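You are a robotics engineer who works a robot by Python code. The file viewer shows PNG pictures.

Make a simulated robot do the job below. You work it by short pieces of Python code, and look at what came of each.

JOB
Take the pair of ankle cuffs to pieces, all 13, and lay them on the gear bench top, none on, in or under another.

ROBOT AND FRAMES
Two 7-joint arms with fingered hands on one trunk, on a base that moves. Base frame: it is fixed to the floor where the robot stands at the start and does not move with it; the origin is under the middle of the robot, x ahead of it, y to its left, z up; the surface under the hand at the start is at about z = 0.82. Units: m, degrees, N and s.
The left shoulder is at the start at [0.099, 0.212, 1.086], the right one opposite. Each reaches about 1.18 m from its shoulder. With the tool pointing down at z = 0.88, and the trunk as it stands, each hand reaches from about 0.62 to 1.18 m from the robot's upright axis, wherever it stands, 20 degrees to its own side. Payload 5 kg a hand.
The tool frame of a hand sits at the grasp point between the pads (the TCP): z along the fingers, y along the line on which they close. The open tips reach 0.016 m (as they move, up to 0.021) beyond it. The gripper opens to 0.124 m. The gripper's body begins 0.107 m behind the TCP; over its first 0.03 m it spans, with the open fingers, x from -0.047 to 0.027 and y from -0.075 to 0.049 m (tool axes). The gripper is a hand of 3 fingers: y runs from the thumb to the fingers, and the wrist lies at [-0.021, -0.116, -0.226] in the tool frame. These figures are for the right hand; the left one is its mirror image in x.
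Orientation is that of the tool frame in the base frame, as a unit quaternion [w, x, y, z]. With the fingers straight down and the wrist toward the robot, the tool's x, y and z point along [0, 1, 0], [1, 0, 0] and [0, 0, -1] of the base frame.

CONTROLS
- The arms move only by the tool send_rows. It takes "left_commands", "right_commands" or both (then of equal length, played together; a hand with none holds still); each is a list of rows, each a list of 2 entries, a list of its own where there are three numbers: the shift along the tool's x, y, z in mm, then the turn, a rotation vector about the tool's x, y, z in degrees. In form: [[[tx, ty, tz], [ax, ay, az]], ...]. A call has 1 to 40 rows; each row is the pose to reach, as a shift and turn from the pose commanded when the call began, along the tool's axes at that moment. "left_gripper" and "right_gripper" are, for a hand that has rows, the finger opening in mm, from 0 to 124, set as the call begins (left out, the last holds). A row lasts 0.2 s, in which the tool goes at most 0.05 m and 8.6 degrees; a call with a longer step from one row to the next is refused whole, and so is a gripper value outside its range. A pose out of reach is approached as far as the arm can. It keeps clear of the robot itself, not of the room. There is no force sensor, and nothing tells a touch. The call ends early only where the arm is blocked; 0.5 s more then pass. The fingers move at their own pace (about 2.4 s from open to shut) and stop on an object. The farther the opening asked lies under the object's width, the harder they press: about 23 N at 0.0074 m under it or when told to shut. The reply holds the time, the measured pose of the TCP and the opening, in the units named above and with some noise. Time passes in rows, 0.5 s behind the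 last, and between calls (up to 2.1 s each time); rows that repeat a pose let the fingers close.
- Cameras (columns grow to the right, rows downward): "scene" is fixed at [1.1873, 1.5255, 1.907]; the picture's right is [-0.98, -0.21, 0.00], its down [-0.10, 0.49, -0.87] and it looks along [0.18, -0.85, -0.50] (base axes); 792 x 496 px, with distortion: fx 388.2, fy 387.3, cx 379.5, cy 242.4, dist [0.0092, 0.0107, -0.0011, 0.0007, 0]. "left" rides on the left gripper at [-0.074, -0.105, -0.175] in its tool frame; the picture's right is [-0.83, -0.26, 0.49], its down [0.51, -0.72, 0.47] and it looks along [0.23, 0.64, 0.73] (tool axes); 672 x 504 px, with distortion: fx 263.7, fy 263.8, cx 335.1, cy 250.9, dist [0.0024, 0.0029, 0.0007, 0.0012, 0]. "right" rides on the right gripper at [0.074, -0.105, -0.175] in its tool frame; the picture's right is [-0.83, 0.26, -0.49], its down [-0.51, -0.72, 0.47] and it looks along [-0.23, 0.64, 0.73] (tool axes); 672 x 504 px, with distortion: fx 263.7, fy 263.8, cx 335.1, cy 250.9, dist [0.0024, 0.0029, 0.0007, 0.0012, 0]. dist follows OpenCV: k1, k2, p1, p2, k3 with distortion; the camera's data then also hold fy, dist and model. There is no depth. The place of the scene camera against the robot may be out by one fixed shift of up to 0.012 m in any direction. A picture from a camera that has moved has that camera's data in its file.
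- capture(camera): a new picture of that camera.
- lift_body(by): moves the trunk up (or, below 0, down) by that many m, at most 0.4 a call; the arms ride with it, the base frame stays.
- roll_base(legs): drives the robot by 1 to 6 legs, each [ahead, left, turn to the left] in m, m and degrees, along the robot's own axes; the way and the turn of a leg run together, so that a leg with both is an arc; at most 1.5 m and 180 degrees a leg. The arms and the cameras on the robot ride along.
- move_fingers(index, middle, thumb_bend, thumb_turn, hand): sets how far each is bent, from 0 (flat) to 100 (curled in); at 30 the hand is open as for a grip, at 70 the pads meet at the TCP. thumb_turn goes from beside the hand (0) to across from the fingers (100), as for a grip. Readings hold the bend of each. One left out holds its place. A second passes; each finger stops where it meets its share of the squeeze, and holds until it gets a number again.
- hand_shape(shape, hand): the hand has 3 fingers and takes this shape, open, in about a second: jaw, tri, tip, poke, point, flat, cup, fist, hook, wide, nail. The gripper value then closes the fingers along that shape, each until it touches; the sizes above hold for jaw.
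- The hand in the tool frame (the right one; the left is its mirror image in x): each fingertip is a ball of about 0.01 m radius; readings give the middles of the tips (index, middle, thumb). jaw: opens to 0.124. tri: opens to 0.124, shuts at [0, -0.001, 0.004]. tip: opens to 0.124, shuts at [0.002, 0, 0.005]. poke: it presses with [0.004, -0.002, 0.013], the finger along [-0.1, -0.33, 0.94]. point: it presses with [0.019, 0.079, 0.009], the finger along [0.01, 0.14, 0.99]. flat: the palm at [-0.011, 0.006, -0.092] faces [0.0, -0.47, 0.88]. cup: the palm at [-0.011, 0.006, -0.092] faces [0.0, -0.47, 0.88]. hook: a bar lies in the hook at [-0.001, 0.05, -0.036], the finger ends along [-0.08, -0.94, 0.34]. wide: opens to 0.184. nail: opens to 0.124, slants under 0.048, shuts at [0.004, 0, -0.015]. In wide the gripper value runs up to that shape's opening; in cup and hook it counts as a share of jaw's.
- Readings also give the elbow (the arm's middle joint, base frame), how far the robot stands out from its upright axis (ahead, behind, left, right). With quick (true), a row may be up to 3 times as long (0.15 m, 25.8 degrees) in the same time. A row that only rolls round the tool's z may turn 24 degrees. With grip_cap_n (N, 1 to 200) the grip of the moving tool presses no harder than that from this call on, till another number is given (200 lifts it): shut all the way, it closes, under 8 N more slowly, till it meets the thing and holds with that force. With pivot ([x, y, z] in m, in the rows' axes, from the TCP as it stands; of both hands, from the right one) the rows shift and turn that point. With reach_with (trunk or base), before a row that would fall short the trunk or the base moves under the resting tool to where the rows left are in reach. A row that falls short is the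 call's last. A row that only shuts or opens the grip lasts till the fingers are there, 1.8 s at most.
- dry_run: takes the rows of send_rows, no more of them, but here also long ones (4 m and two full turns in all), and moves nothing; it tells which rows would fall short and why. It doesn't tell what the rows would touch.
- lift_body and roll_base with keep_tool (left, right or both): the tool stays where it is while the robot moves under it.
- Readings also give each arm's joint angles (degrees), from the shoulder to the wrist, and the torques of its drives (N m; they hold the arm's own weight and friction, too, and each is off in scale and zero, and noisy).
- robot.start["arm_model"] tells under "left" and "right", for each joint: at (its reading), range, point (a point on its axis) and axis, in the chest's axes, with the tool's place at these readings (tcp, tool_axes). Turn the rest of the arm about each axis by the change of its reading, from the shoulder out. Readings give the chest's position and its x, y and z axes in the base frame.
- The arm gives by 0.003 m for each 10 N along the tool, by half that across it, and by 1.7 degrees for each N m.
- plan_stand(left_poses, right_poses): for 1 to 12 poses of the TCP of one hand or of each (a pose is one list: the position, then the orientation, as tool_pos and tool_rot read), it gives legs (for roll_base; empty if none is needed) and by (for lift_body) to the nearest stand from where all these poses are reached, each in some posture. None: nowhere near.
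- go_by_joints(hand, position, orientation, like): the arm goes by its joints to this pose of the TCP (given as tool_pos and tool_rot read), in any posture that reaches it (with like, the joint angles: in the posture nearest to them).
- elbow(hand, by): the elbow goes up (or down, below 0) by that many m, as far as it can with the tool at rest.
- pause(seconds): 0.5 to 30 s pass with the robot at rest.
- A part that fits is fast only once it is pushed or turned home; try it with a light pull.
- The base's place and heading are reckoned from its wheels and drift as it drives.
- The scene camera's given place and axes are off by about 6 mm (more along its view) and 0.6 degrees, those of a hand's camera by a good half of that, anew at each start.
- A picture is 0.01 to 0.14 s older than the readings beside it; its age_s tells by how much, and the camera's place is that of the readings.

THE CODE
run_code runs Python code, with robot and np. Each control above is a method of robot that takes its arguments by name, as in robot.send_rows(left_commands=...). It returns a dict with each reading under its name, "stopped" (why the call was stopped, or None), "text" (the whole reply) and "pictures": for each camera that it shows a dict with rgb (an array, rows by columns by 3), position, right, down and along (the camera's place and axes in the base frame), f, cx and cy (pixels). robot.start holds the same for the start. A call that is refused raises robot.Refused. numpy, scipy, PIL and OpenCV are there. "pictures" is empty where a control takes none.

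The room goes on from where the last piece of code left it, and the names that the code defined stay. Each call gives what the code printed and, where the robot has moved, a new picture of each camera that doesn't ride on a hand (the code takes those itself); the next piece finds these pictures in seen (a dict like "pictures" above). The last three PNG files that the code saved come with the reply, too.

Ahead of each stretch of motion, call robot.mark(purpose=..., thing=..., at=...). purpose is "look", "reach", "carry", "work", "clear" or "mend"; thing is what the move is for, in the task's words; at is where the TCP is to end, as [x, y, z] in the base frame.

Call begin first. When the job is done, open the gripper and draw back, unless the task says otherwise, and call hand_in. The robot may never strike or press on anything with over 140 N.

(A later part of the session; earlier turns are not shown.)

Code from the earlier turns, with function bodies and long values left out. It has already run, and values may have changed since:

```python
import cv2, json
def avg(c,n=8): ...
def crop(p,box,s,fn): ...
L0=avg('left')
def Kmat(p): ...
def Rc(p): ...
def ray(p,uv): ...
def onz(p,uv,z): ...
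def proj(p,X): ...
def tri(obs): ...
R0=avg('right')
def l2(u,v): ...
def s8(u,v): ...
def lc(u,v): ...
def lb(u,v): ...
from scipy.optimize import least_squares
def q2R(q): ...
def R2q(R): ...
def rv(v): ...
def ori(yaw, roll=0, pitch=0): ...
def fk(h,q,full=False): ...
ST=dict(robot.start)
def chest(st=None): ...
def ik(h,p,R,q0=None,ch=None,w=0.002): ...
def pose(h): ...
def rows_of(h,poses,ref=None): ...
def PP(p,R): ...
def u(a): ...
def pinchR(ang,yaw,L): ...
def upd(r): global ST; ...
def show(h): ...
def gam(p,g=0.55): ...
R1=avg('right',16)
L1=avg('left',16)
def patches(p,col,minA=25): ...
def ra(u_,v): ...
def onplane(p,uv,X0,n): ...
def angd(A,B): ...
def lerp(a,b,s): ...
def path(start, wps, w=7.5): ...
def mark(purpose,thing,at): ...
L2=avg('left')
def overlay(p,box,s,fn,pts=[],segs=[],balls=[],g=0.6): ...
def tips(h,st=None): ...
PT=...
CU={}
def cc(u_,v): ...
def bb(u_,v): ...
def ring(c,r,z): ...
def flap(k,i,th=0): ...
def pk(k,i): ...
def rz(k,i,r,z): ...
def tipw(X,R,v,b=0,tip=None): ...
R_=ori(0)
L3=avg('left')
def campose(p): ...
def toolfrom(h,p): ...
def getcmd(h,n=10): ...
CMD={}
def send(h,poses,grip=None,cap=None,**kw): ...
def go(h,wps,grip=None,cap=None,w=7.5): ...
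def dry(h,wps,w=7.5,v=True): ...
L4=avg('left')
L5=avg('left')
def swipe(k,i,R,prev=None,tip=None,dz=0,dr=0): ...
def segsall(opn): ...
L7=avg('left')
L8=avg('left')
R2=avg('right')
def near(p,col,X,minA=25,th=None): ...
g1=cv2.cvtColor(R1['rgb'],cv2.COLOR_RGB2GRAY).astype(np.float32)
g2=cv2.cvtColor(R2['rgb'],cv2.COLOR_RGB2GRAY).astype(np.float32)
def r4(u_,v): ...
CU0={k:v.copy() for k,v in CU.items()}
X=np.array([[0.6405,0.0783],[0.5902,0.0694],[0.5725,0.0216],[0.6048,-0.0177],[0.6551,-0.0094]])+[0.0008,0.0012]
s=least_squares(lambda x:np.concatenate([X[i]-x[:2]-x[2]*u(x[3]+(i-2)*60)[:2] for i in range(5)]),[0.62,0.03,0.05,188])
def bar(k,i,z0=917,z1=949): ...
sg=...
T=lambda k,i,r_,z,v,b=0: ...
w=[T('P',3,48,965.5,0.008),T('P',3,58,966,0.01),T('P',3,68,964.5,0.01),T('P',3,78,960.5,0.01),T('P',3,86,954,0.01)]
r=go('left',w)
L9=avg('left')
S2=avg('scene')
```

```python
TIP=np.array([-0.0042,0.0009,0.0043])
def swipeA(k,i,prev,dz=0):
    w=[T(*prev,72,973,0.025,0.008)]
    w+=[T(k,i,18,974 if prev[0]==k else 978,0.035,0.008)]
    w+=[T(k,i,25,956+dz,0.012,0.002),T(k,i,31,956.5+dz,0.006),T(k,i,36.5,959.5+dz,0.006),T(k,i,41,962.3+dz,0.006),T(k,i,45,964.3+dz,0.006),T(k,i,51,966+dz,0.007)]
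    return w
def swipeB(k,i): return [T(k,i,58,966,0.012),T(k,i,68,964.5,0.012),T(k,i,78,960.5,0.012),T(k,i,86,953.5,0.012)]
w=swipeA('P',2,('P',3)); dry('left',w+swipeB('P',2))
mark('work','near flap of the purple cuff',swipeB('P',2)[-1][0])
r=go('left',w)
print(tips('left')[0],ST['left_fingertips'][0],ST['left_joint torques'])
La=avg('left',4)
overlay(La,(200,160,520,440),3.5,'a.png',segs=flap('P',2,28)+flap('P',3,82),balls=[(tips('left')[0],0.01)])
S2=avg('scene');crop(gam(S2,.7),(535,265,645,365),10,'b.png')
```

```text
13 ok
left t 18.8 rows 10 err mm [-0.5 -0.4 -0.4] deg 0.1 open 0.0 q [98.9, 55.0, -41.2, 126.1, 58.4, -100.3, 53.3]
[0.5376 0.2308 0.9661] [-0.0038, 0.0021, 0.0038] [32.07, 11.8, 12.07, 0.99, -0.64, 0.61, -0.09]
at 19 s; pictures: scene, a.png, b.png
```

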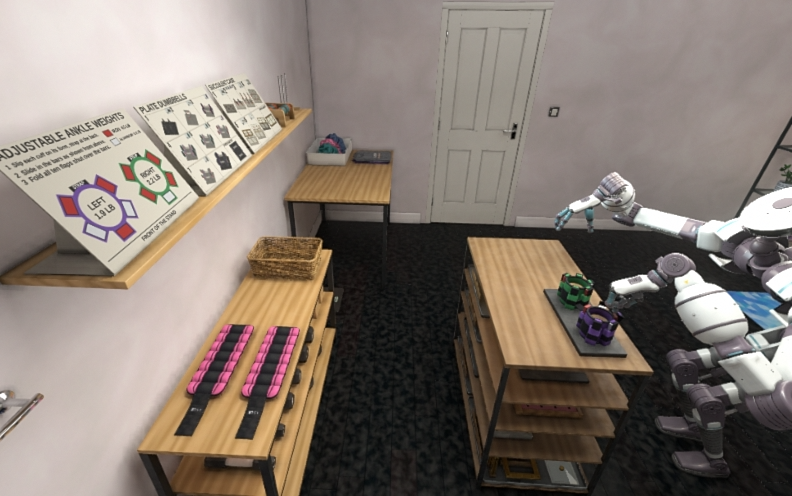

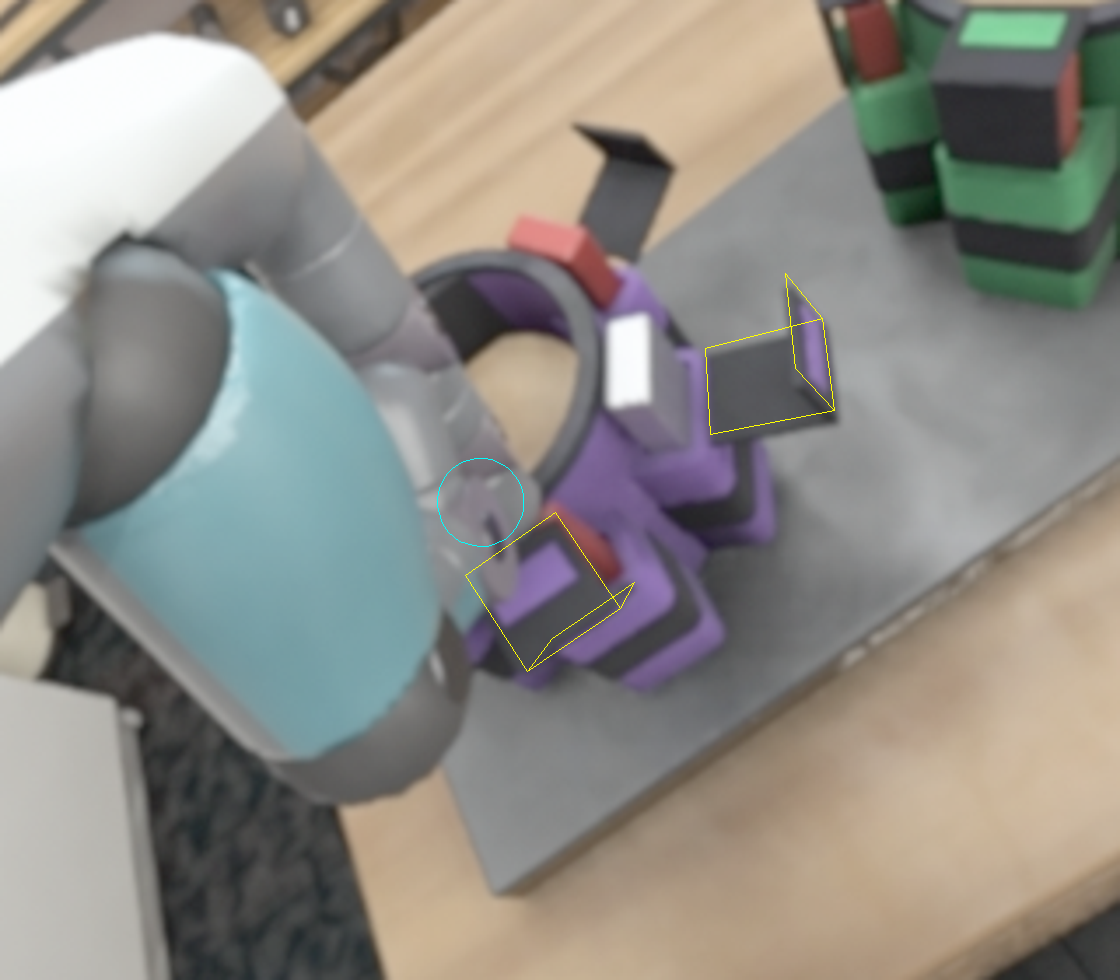

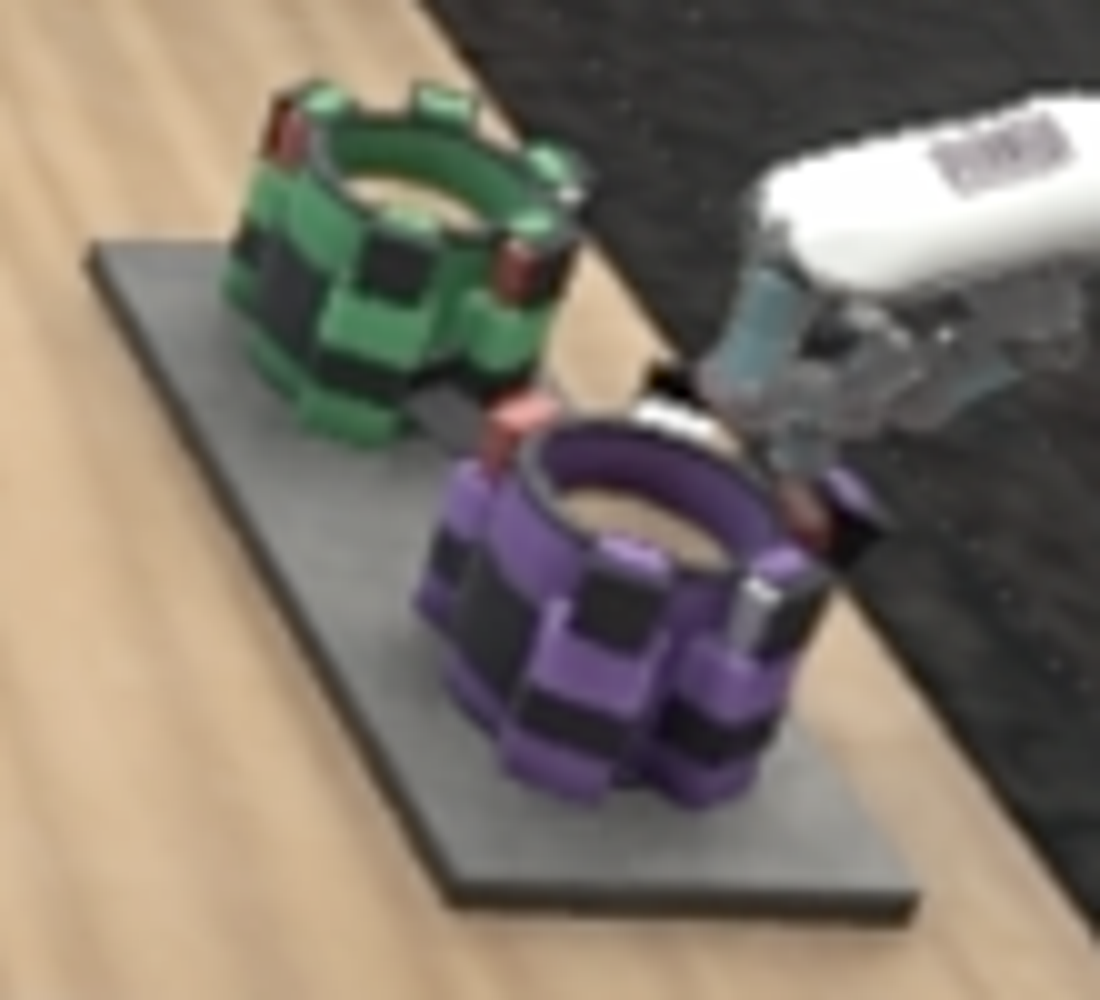

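```python
def chk(h='left'):
    e=pose(h)[0]-CMD[h][0]; d=np.array(ST[h+'_fingertips'][0])-TIP
    print('tip',ST[h+'_fingertips'][0]); assert np.linalg.norm(e)<0.004 and np.linalg.norm(d)<0.006
r=go('left',swipeB('P',2)); chk()
for i in [1,0]:
    w=swipeA('P',i,('P',i+1))+swipeB('P',i)
    mark('work',['far left','near left'][i]+' flap of the purple cuff',w[-1][0])
    r=go('left',w); chk()
Lb=avg('left')
overlay(Lb,(200,100,672,504),2.5,'a.png',segs=segsall([('P',i) for i in range(5)]),balls=[(tips('left')[0],0.01)])
S2=avg('scene');crop(gam(S2,.7),(535,265,645,365),10,'b.png')
for a in patches(Lb,'G'): print(a,onz(Lb,a[:2],0.952))
```

```text
left t 20.3 rows 5 err mm [ 0.2  0.2 -0.3] deg 0.3 open 0.0 q [97.1, 57.5, -41.0, 131.4, 59.1, -100.2, 56.8]
tip [-0.0038, 0.0021, 0.0038]
left t 23.2 rows 13 err mm [ 0.5 -2.1  0.1] deg 0.2 open 0.0 q [93.8, 64.6, -37.6, 124.9, 61.9, -92.2, 47.3]
tip [-0.0038, 0.0021, 0.0038]
left t 26.1 rows 13 err mm [ 1.6  0.3 -0.4] deg 0.2 open 0.0 q [97.8, 57.7, -40.5, 111.9, 58.5, -90.8, 39.9]
tip [-0.0051, 0.0008, 0.0039]
(np.float64(642.03), np.float64(110.12), 450) [0.6406 0.0775 0.952 ]
at 26 s; pictures: scene, a.png, b.png
```

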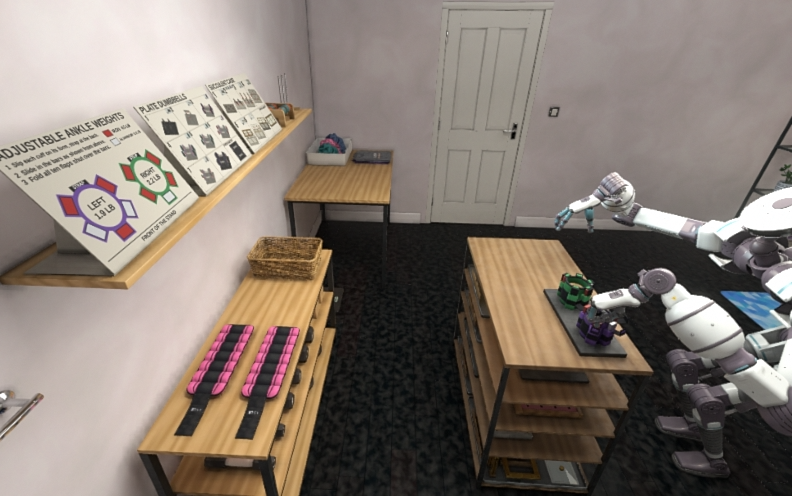

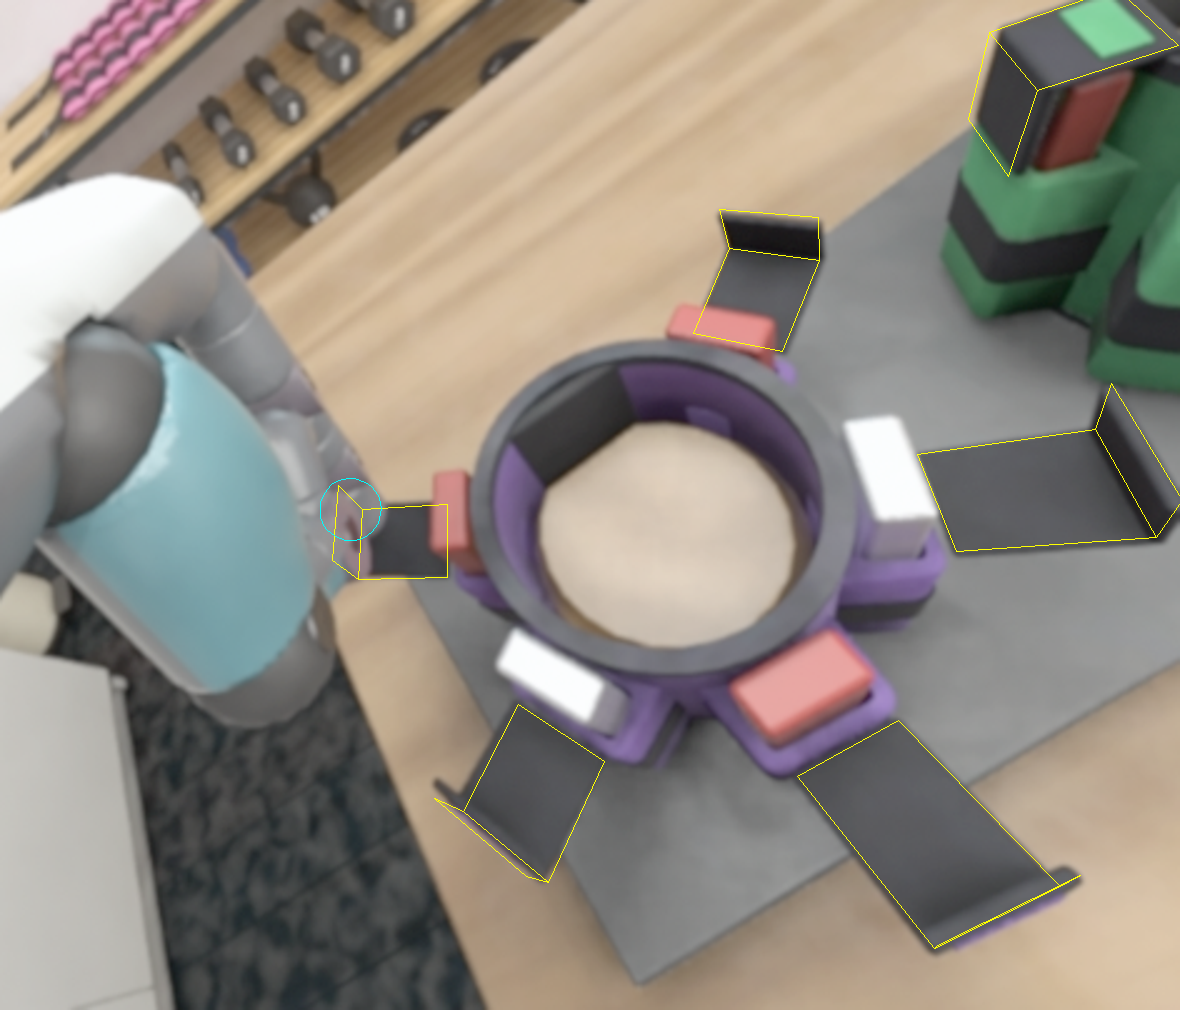

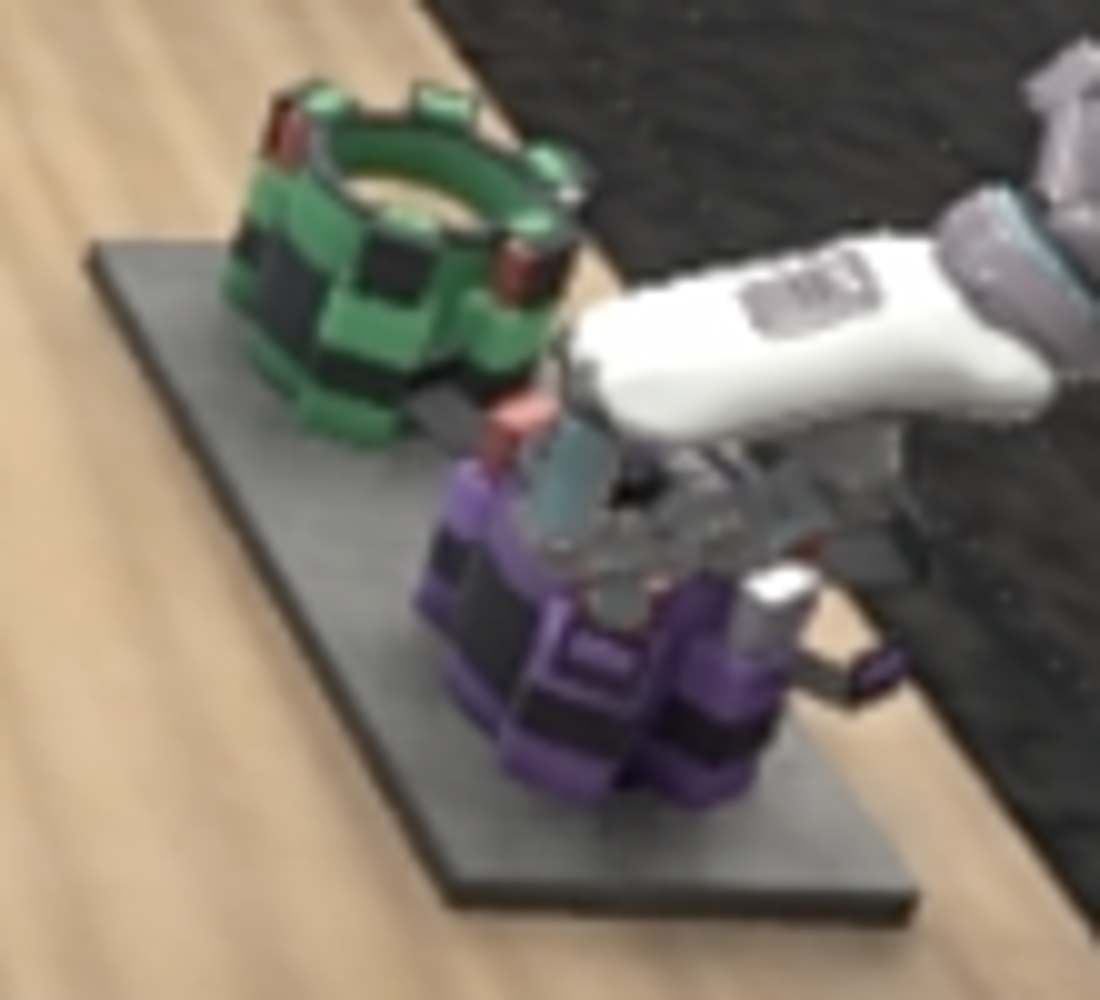

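```python
CU['G'][:2]=[0.6232,0.031]
prev=('P',0)
w=[T('P',0,74,976,0.025,0.008)]+swipeA('G',0,prev)[1:]+swipeB('G',0)
dry('left',w+sum([swipeA('G',i,('G',i-1))+swipeB('G',i) for i in range(1,5)],[]))
names=['far left','near left','near','near right','far right']
for i in [0,1]:
    if i: w=swipeA('G',i,('G',i-1))+swipeB('G',i)
    mark('work',names[i]+' flap of the green cuff',w[-1][0])
    r=go('left',w); chk()
Lc=avg('left')
overlay(Lc,(200,100,672,504),2.5,'a.png',segs=segsall([('P',i) for i in range(5)]+[('G',0),('G',1)]),balls=[(tips('left')[0],0.01)])
print(ST['left_elbow'])
```

```text
66 ok
left t 30.3 rows 19 err mm [ 0.5 -0.3  0.2] deg 0.1 open 0.0 q [108.0, 37.6, -54.0, 108.6, 49.6, -98.3, 54.3]
tip [-0.0051, 0.0008, 0.0039]
left t 33.2 rows 13 err mm [-0.  -0.9 -0.6] deg 0.2 open 0.0 q [109.5, 41.4, -56.9, 121.2, 53.3, -102.2, 64.3]
tip [-0.0051, 0.0008, 0.0039]
[0.3223, 0.5028, 0.9942]
at 33 s; pictures: scene, a.png
```

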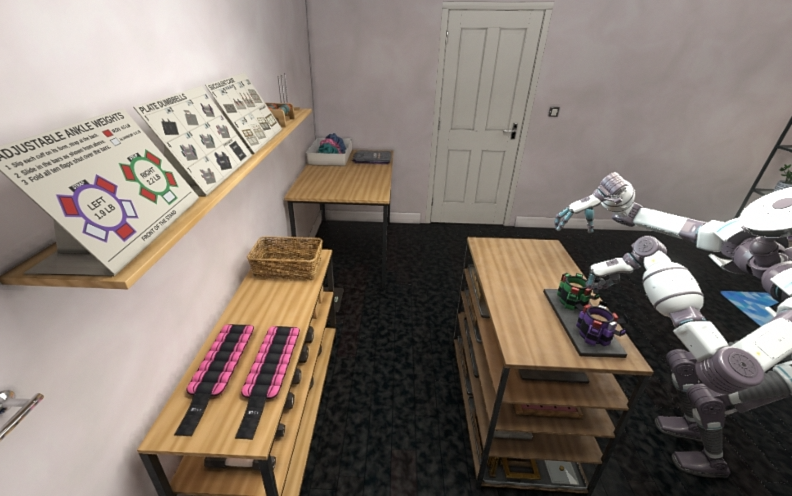

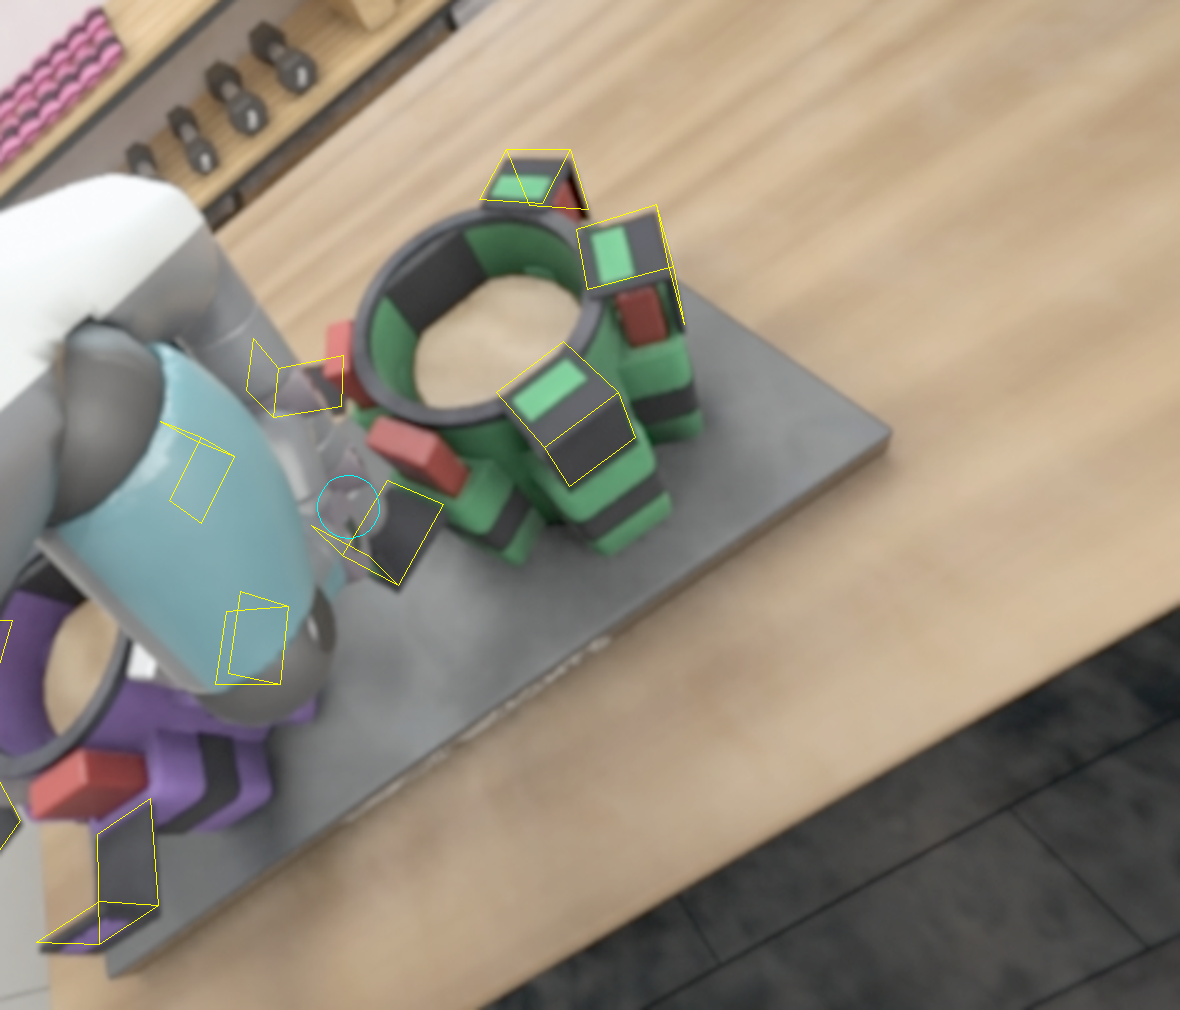

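```python
GP=[]
for i in [2,3,4]:
    w=swipeA('G',i,('G',i-1))+swipeB('G',i)
    mark('work',names[i]+' flap of the green cuff',w[-1][0])
    r=go('left',w); chk()
    GP.append((avg('left',4),avg('right',4),dict(ST)))
Ld,Rd,_=GP[-1]
ALL=[(k,i) for k in 'PG' for i in range(5)]
overlay(Ld,(100,150,520,504),2.7,'a.png',segs=segsall(ALL),balls=[(tips('left')[0],0.01)])
overlay(Rd,(0,20,240,320),4,'c.png',segs=segsall(ALL),balls=[(tips('left')[0],0.01)])
S2=avg('scene');crop(gam(S2,.7),(535,255,645,365),10,'b.png')
```

```text
left t 36.3 rows 13 err mm [-0.4 -0.1 -1.9] deg 0.3 open 0.0 q [116.9, 34.8, -66.8, 122.4, 54.8, -103.4, 75.8]
tip [-0.0037, 0.0002, 0.0035]
left t 39.3 rows 13 err mm [0.9 0.1 0. ] deg 0.3 open 0.0 q [118.3, 25.7, -69.0, 110.6, 51.8, -101.5, 73.5]
tip [-0.0037, 0.0002, 0.0035]
left t 42.4 rows 13 err mm [0.7 0.9 0.2] deg 0.2 open 0.0 q [118.9, 24.7, -69.0, 98.7, 50.7, -94.9, 64.9]
tip [-0.0056, 0.0008, 0.0034]
at 42 s; pictures: scene, a.png, c.png, b.png
```

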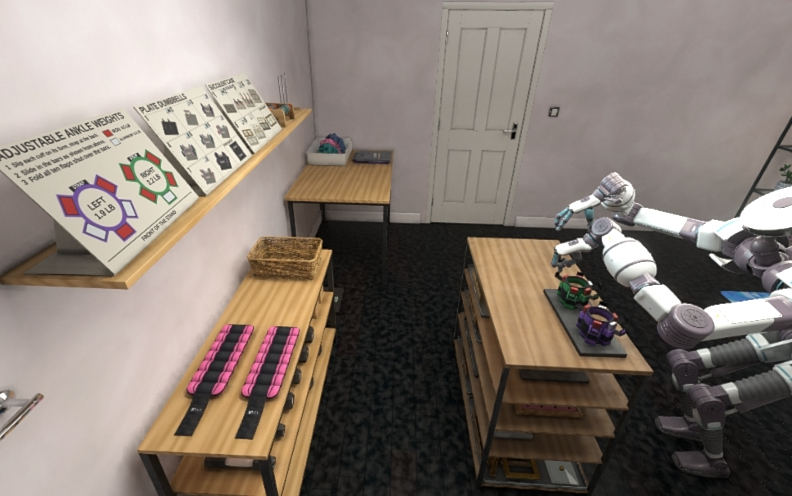

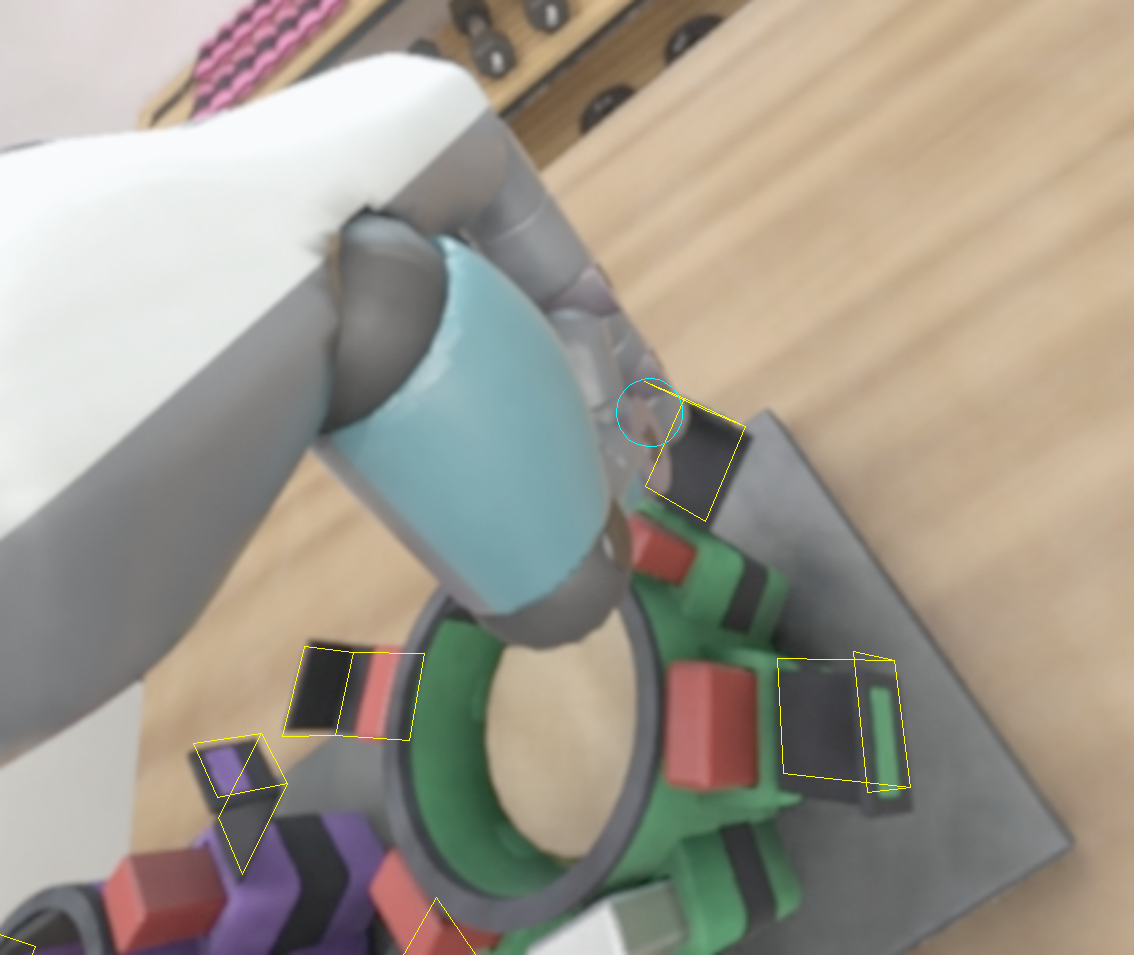

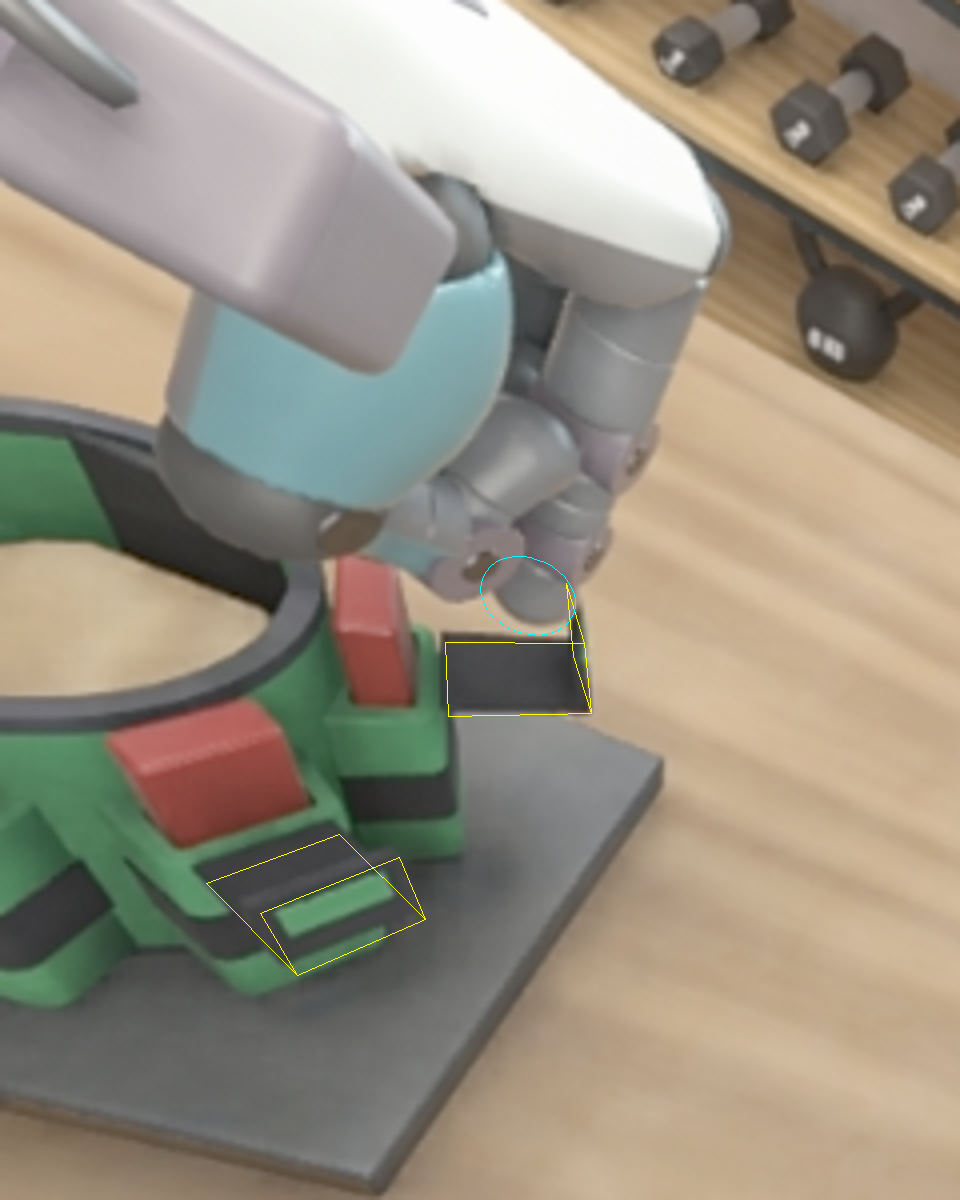

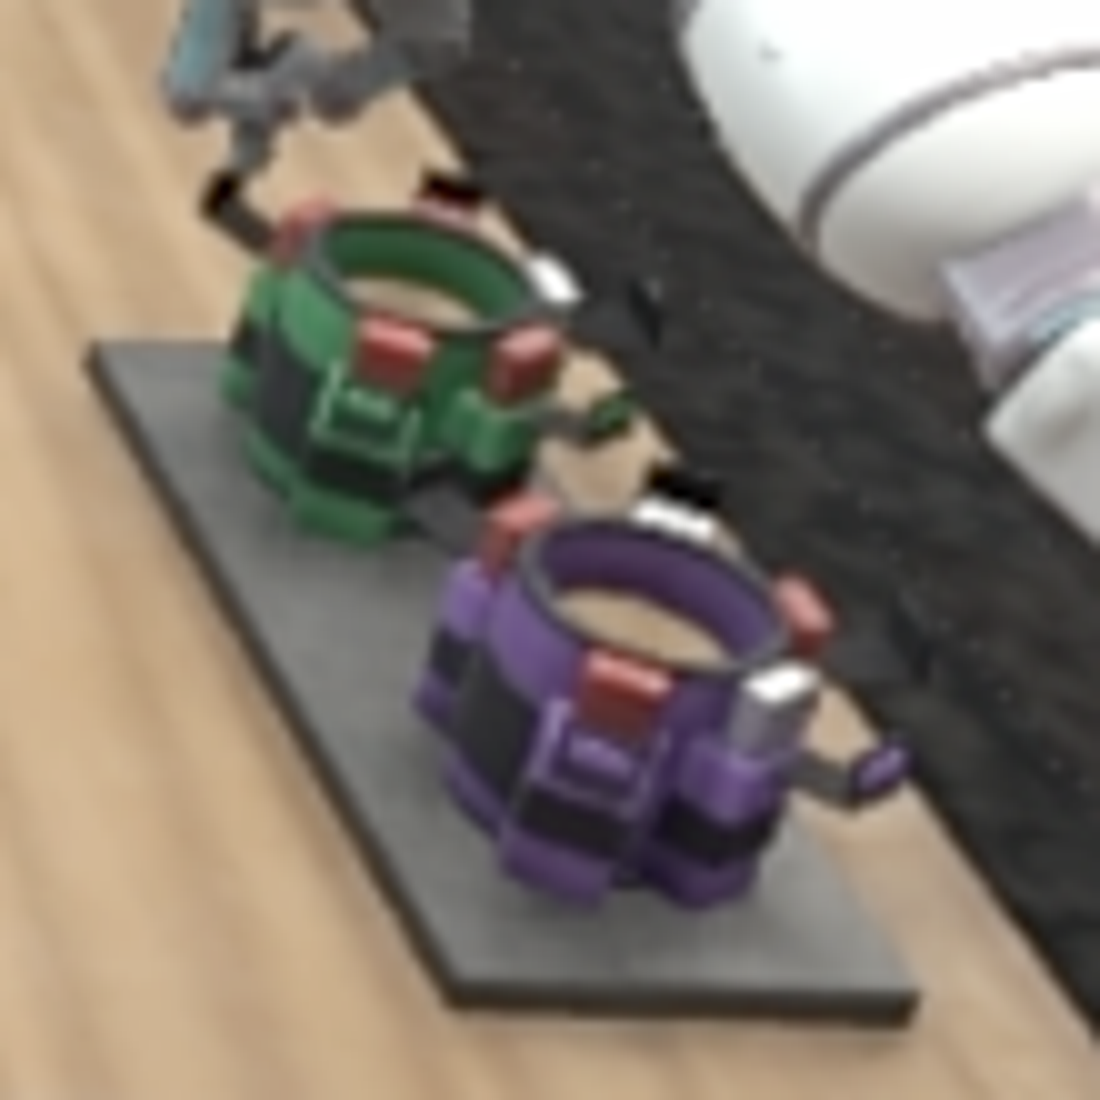

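```python
def armpts(h,q=None,st=None):
    st=st or ST; c,C=chest(st); a,B,pts=fk(h,q if q is not None else st[h+'_joint angles'],True); return [c+C@p for p in pts]+[c+C@a]
A=armpts('left'); print(np.array(A))
E,W=A[3],A[5]
overlay(S2,(540,190,792,370),5,'a.png',pts=A+[Ld['position']],segs=[[E,W]],balls=[(E,0.075),(E*.6+W*.4,0.07),(E*.35+W*.65,0.08),(W,0.05)],g=0.8)
def yawof(h,k,i):
    a=pk(k,i)[2]; y=(a+90+90)%180-90
    if i==2 and h=='right': y+=180
    return y
def chain(h,poses,v=True):
    r=robot.dry_run(**{h+'_commands':rows_of(h,poses,CMD[h])}); ok='every row is in reach' in r['text']
    return 'ok' if ok else r['text'].split('\nright fing')[0].split('\nleft fing')[0]
for k in 'GP':
  for i in range(5):
    for L in [0,15]:
        a=pk(k,i)[2]; Rk=pinchR(a,yawof('right',k,i),L)
        if k=='G' and i<3: pre=[(np.array([0.62,-0.2,1.05]),ori(0))]
        print(k,i,L,round(yawof('right',k,i)),chain('right',[(rz(k,i,55,1030)+[0,-0.2,0],Rk),(rz(k,i,55,1030),Rk),(rz(k,i,55,945),Rk)])[:260])
```

```text
[[-0.0473  0.1276  1.0882]
 [-0.0468  0.2114  1.0882]
 [ 0.0829  0.2707  1.0719]
 [ 0.4008  0.3785  1.0448]
 [ 0.4755  0.261   1.0878]
 [ 0.5614 -0.0102  1.184 ]
 [ 0.5946 -0.0101  1.1402]
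 [ 0.6776 -0.0309  0.9587]]
G 0 0 -20 right hand would fall short: row 1, 2, 3 (row 1: the arm would meet the other arm; short by 0.034 m and 4.0 degrees; the last pose is in reach with the trunk moved by 0.1 m; with reach_with the robot looks for a place from which the rows are in reach)
G 0 15 -20 right hand would fall short: row 1, 2, 3 (row 1: the arm would meet the other arm; short by 0.064 m and 10.0 degrees; the last pose is in reach with the trunk moved by 0.1 m; with reach_with the robot looks for a place from which the rows are in reach)
G 1 0 40 right hand would fall short: row 2, 3 (row 2: the arm would meet the other arm; short by 0.153 m and 0.0 degrees; the last pose is in reach with the trunk moved by 0.05 m; with reach_with the robot looks for a place from which the rows are in reach)
G 1 15 40 right hand would fall short: row 2, 3 (row 2: the arm would meet the other arm; short by 0.172 m and 0.0 degrees; the last pose is in reach with the trunk moved by 0.1 m; with reach_with the robot looks for a place from which the rows are in reach)
G 2 0 100 right hand would fall short: row 1, 2, 3 (row 1: joint 7 at its end (1 is at the shoulder); short by 0.056 m and 58.0 degrees; the last pose is in reach with the trunk moved by 0.15 m; with reach_with the robot looks for a place from which the rows are in reac
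G 2 15 100 right hand would fall short: row 1, 2, 3 (row 1: joint 7 at its end (1 is at the shoulder); short by 0.056 m and 58.0 degrees; the last pose is in reach with the trunk moved by 0.1 m; with reach_with the robot looks for a place from which the rows are in reach
G 3 0 -20 right hand would fall short: row 2, 3 (row 2: the arm would meet the other arm; short by 0.125 m and 0.0 degrees; the last pose is in reach with the trunk moved by 0.1 m; with reach_with the robot looks for a place from which the rows are in reach)
G 3 15 -20 right hand would fall short: row 2, 3 (row 2: the arm would meet the other arm; short by 0.041 m and 0.0 degrees; the last pose is in reach with the trunk moved by 0.05 m; with reach_with the robot looks for a place from which the rows are in reach)
G 4 0 40 right hand would fall short: row 1, 2, 3 (row 1: joint 7 at its end (1 is at the shoulder); short by 0.005 m and 2.0 degrees; the last pose is in reach with the trunk moved by 0.1 m; with reach_with the robot looks for a place from which the rows are in reach)
G 4 15 40 right hand would fall short: row 1 (row 1: joint 7 at its end (1 is at the shoulder); short by 0.005 m and 2.0 degrees; another posture of the arm reaches the last pose; with reach_with the robot looks for a place from which the rows are in reach)
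P 0 0 -22 right hand would fall short: row 1, 2, 3 (row 1: the arm would meet the other arm; short by 0.173 m and 11.0 degrees; the last pose is in reach with the trunk moved by -0.05 m; with reach_with the robot looks for a place from which the rows are in reach)
P 0 15 -22 right hand would fall short: row 1, 2, 3 (row 1: the arm would meet the other arm; short by 0.188 m and 14.0 degrees; the last pose is in reach with the trunk moved by -0.05 m; with reach_with the robot looks for a place from which the rows are in reach)
P 1 0 38 right hand would fall short: row 1, 2, 3 (row 1: the arm would meet the other arm; short by 0.164 m and 18.0 degrees; the last pose is in reach with the trunk moved by -0.15 m; with reach_with the robot looks for a place from which the rows are in reach)
P 1 15 38 right hand would fall short: row 1, 2, 3 (row 1: the arm would meet the other arm; short by 0.175 m and 20.0 degrees; the last pose is in reach with the trunk moved by -0.15 m; with reach_with the robot looks for a place from which the rows are in reach)
P 2 0 98 right hand would fall short: row 1, 2, 3 (row 1: joint 7 at its end (1 is at the shoulder); short by 0.134 m and 43.0 degrees; the last pose is in reach with the trunk moved by 0.1 m; with reach_with the robot looks for a place from which the rows are in reach
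P 2 15 98 right hand would fall short: row 1, 2, 3 (row 1: joint 7 at its end (1 is at the shoulder); short by 0.129 m and 41.0 degrees; the last pose is in reach with the trunk moved by 0.15 m; with reach_with the robot looks for a place from which the rows are in reac
P 3 0 -22 right hand would fall short: row 1, 2, 3 (row 1: the arm would meet the other arm; short by 0.062 m and 6.0 degrees; the last pose is in reach with the trunk moved by 0.15 m; with reach_with the robot looks for a place from which the rows are in reach)
P 3 15 -22 right hand would fall short: row 1, 2, 3 (row 1: the arm would meet the other arm; short by 0.032 m and 3.0 degrees; the last pose is in reach with the trunk moved by 0.1 m; with reach_with the robot looks for a place from which the rows are in reach)
P 4 0 38 right hand would fall short: row 1, 2, 3 (row 1: the arm would meet the other arm; short by 0.056 m and 8.0 degrees; the last pose is in reach with the trunk moved by 0.1 m; with reach_with the robot looks for a place from which the rows are in reach)
P 4 15 38 right hand would fall short: row 1, 2, 3 (row 1: the arm would meet the other arm; short by 0.022 m and 3.0 degrees; the last pose is in reach with the trunk moved by 0.1 m; with reach_with the robot looks for a place from which the rows are in reach)
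at 42 s; pictures: scene, a.png
```

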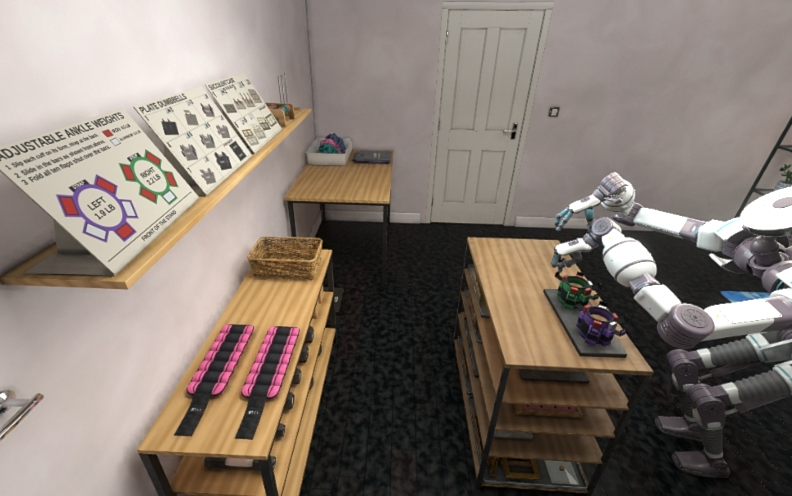

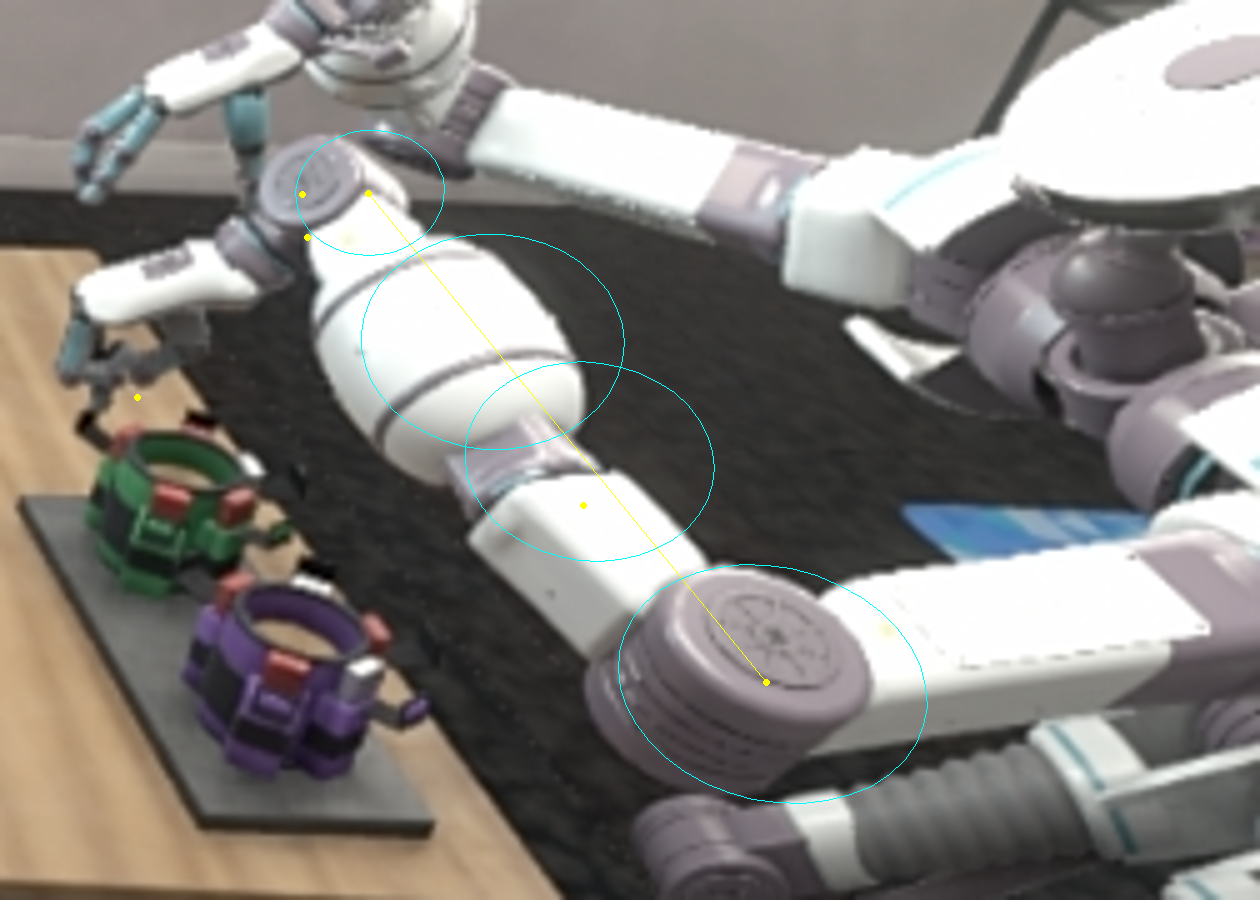

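```python
def ortho(p,xs,ys,z):
    X,Y=np.meshgrid(xs,ys,indexing='ij'); P3=np.stack([X.ravel(),Y.ravel(),np.full(X.size,z)],1)
    uv=proj(p,P3).astype(np.float32).reshape(X.shape+(2,))
    front=((P3-p['position'])@Rc(p)[2]>0.02).reshape(X.shape); uv[~front]=-10
    return cv2.remap(p['rgb'],uv[...,0],uv[...,1],cv2.INTER_CUBIC)
def lo(u_,v): return l2(u_,v)
print('stand corners before shift, 3 views')
print(tri([(L0,l2(962,819)),(L1,l2(858,637)),(L2,l2(770,819))]))
print('after shift: nr',tri([(Lc,(200+891/2.5-.5,100+430/2.5-.5)),(Ld,(100+1073/2.7-.5,150+840/2.7-.5)),(Rd,(374/4-.5,20+1178/4-.5))]))
print('fr',tri([(Ld,(100+768/2.7-.5,150+407/2.7-.5)),(Rd,(661/4-.5,20+759/4-.5))]))
print('nr bottom on the vertical', [ (z,proj(Rd,[0.558,-0.074,z])[0]*4-[0,80]) for z in [0.836,0.824,0.82]])
def hp(im):
    g=cv2.cvtColor(im,cv2.COLOR_RGB2GRAY).astype(np.float32); return cv2.GaussianBlur(g,(0,0),2)-cv2.GaussianBlur(g,(0,0),12)
def zscan(a,b,xs,ys):
    zs=np.arange(0.805,0.84,0.001); sc=[]
    for z in zs:
        A_,B_=hp(ortho(a,xs,ys,z))[15:-15,15:-15],hp(ortho(b,xs,ys,z))[15:-15,15:-15]; sc.append(np.corrcoef(A_.ravel(),B_.ravel())[0,1])
    i=int(np.argmax(sc)); return round(zs[i],4),round(sc[i],2)
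xs=np.arange(0.76,0.95,0.001);ys=np.arange(-0.3,-0.1,0.001)
for n,(a,b) in dict(L1Ld=(L1,Ld),LdRd=(Ld,Rd),LcLd=(Lc,Ld),L2Ld=(L2,Ld),R0Rd=(R0,Rd),LcRd=(Lc,Rd),GP=(GP[0][0],Ld)).items(): print(n,zscan(a,b,xs,ys))
sg=[s for i in range(5) for s in bar('P',i)+bar('G',i)]
overlay(Lb,(340,200,620,440),4,'a.png',segs=sg)
overlay(GP[1][0],(180,150,460,440),4,'b.png',segs=sg)
overlay(GP[0][1],(0,100,170,290),6,'c.png',segs=sg)
```

```text
stand corners before shift, 3 views
(array([0.4956, 0.3413, 0.839 ]), [array([ 0.7, -0.5]), array([-0.6,  0.3]), array([0. , 0.2])])
after shift: nr (array([ 0.5551, -0.0755,  0.8423]), [array([-2.1, -2.7]), array([-2.1, -0.8]), array([-1.6,  3.4])])
fr (array([ 0.7099, -0.0516,  0.8612]), [array([-0. , -0.8]), array([-0.6,  0.3])])
nr bottom on the vertical [(0.836, array([ 372.7075, 1184.9319])), (0.824, array([ 379.8624, 1196.8803])), (0.82, array([ 382.1577, 1200.7145]))]
L1Ld (np.float64(0.824), np.float64(0.96))
LdRd (np.float64(0.836), np.float64(0.64))
LcLd (np.float64(0.81), np.float64(0.98))
L2Ld (np.float64(0.811), np.float64(0.47))
R0Rd (np.float64(0.822), np.float64(0.98))
LcRd (np.float64(0.805), np.float64(0.65))
GP (np.float64(0.815), np.float64(0.97))
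at 42 s; pictures: a.png, b.png, c.png
```

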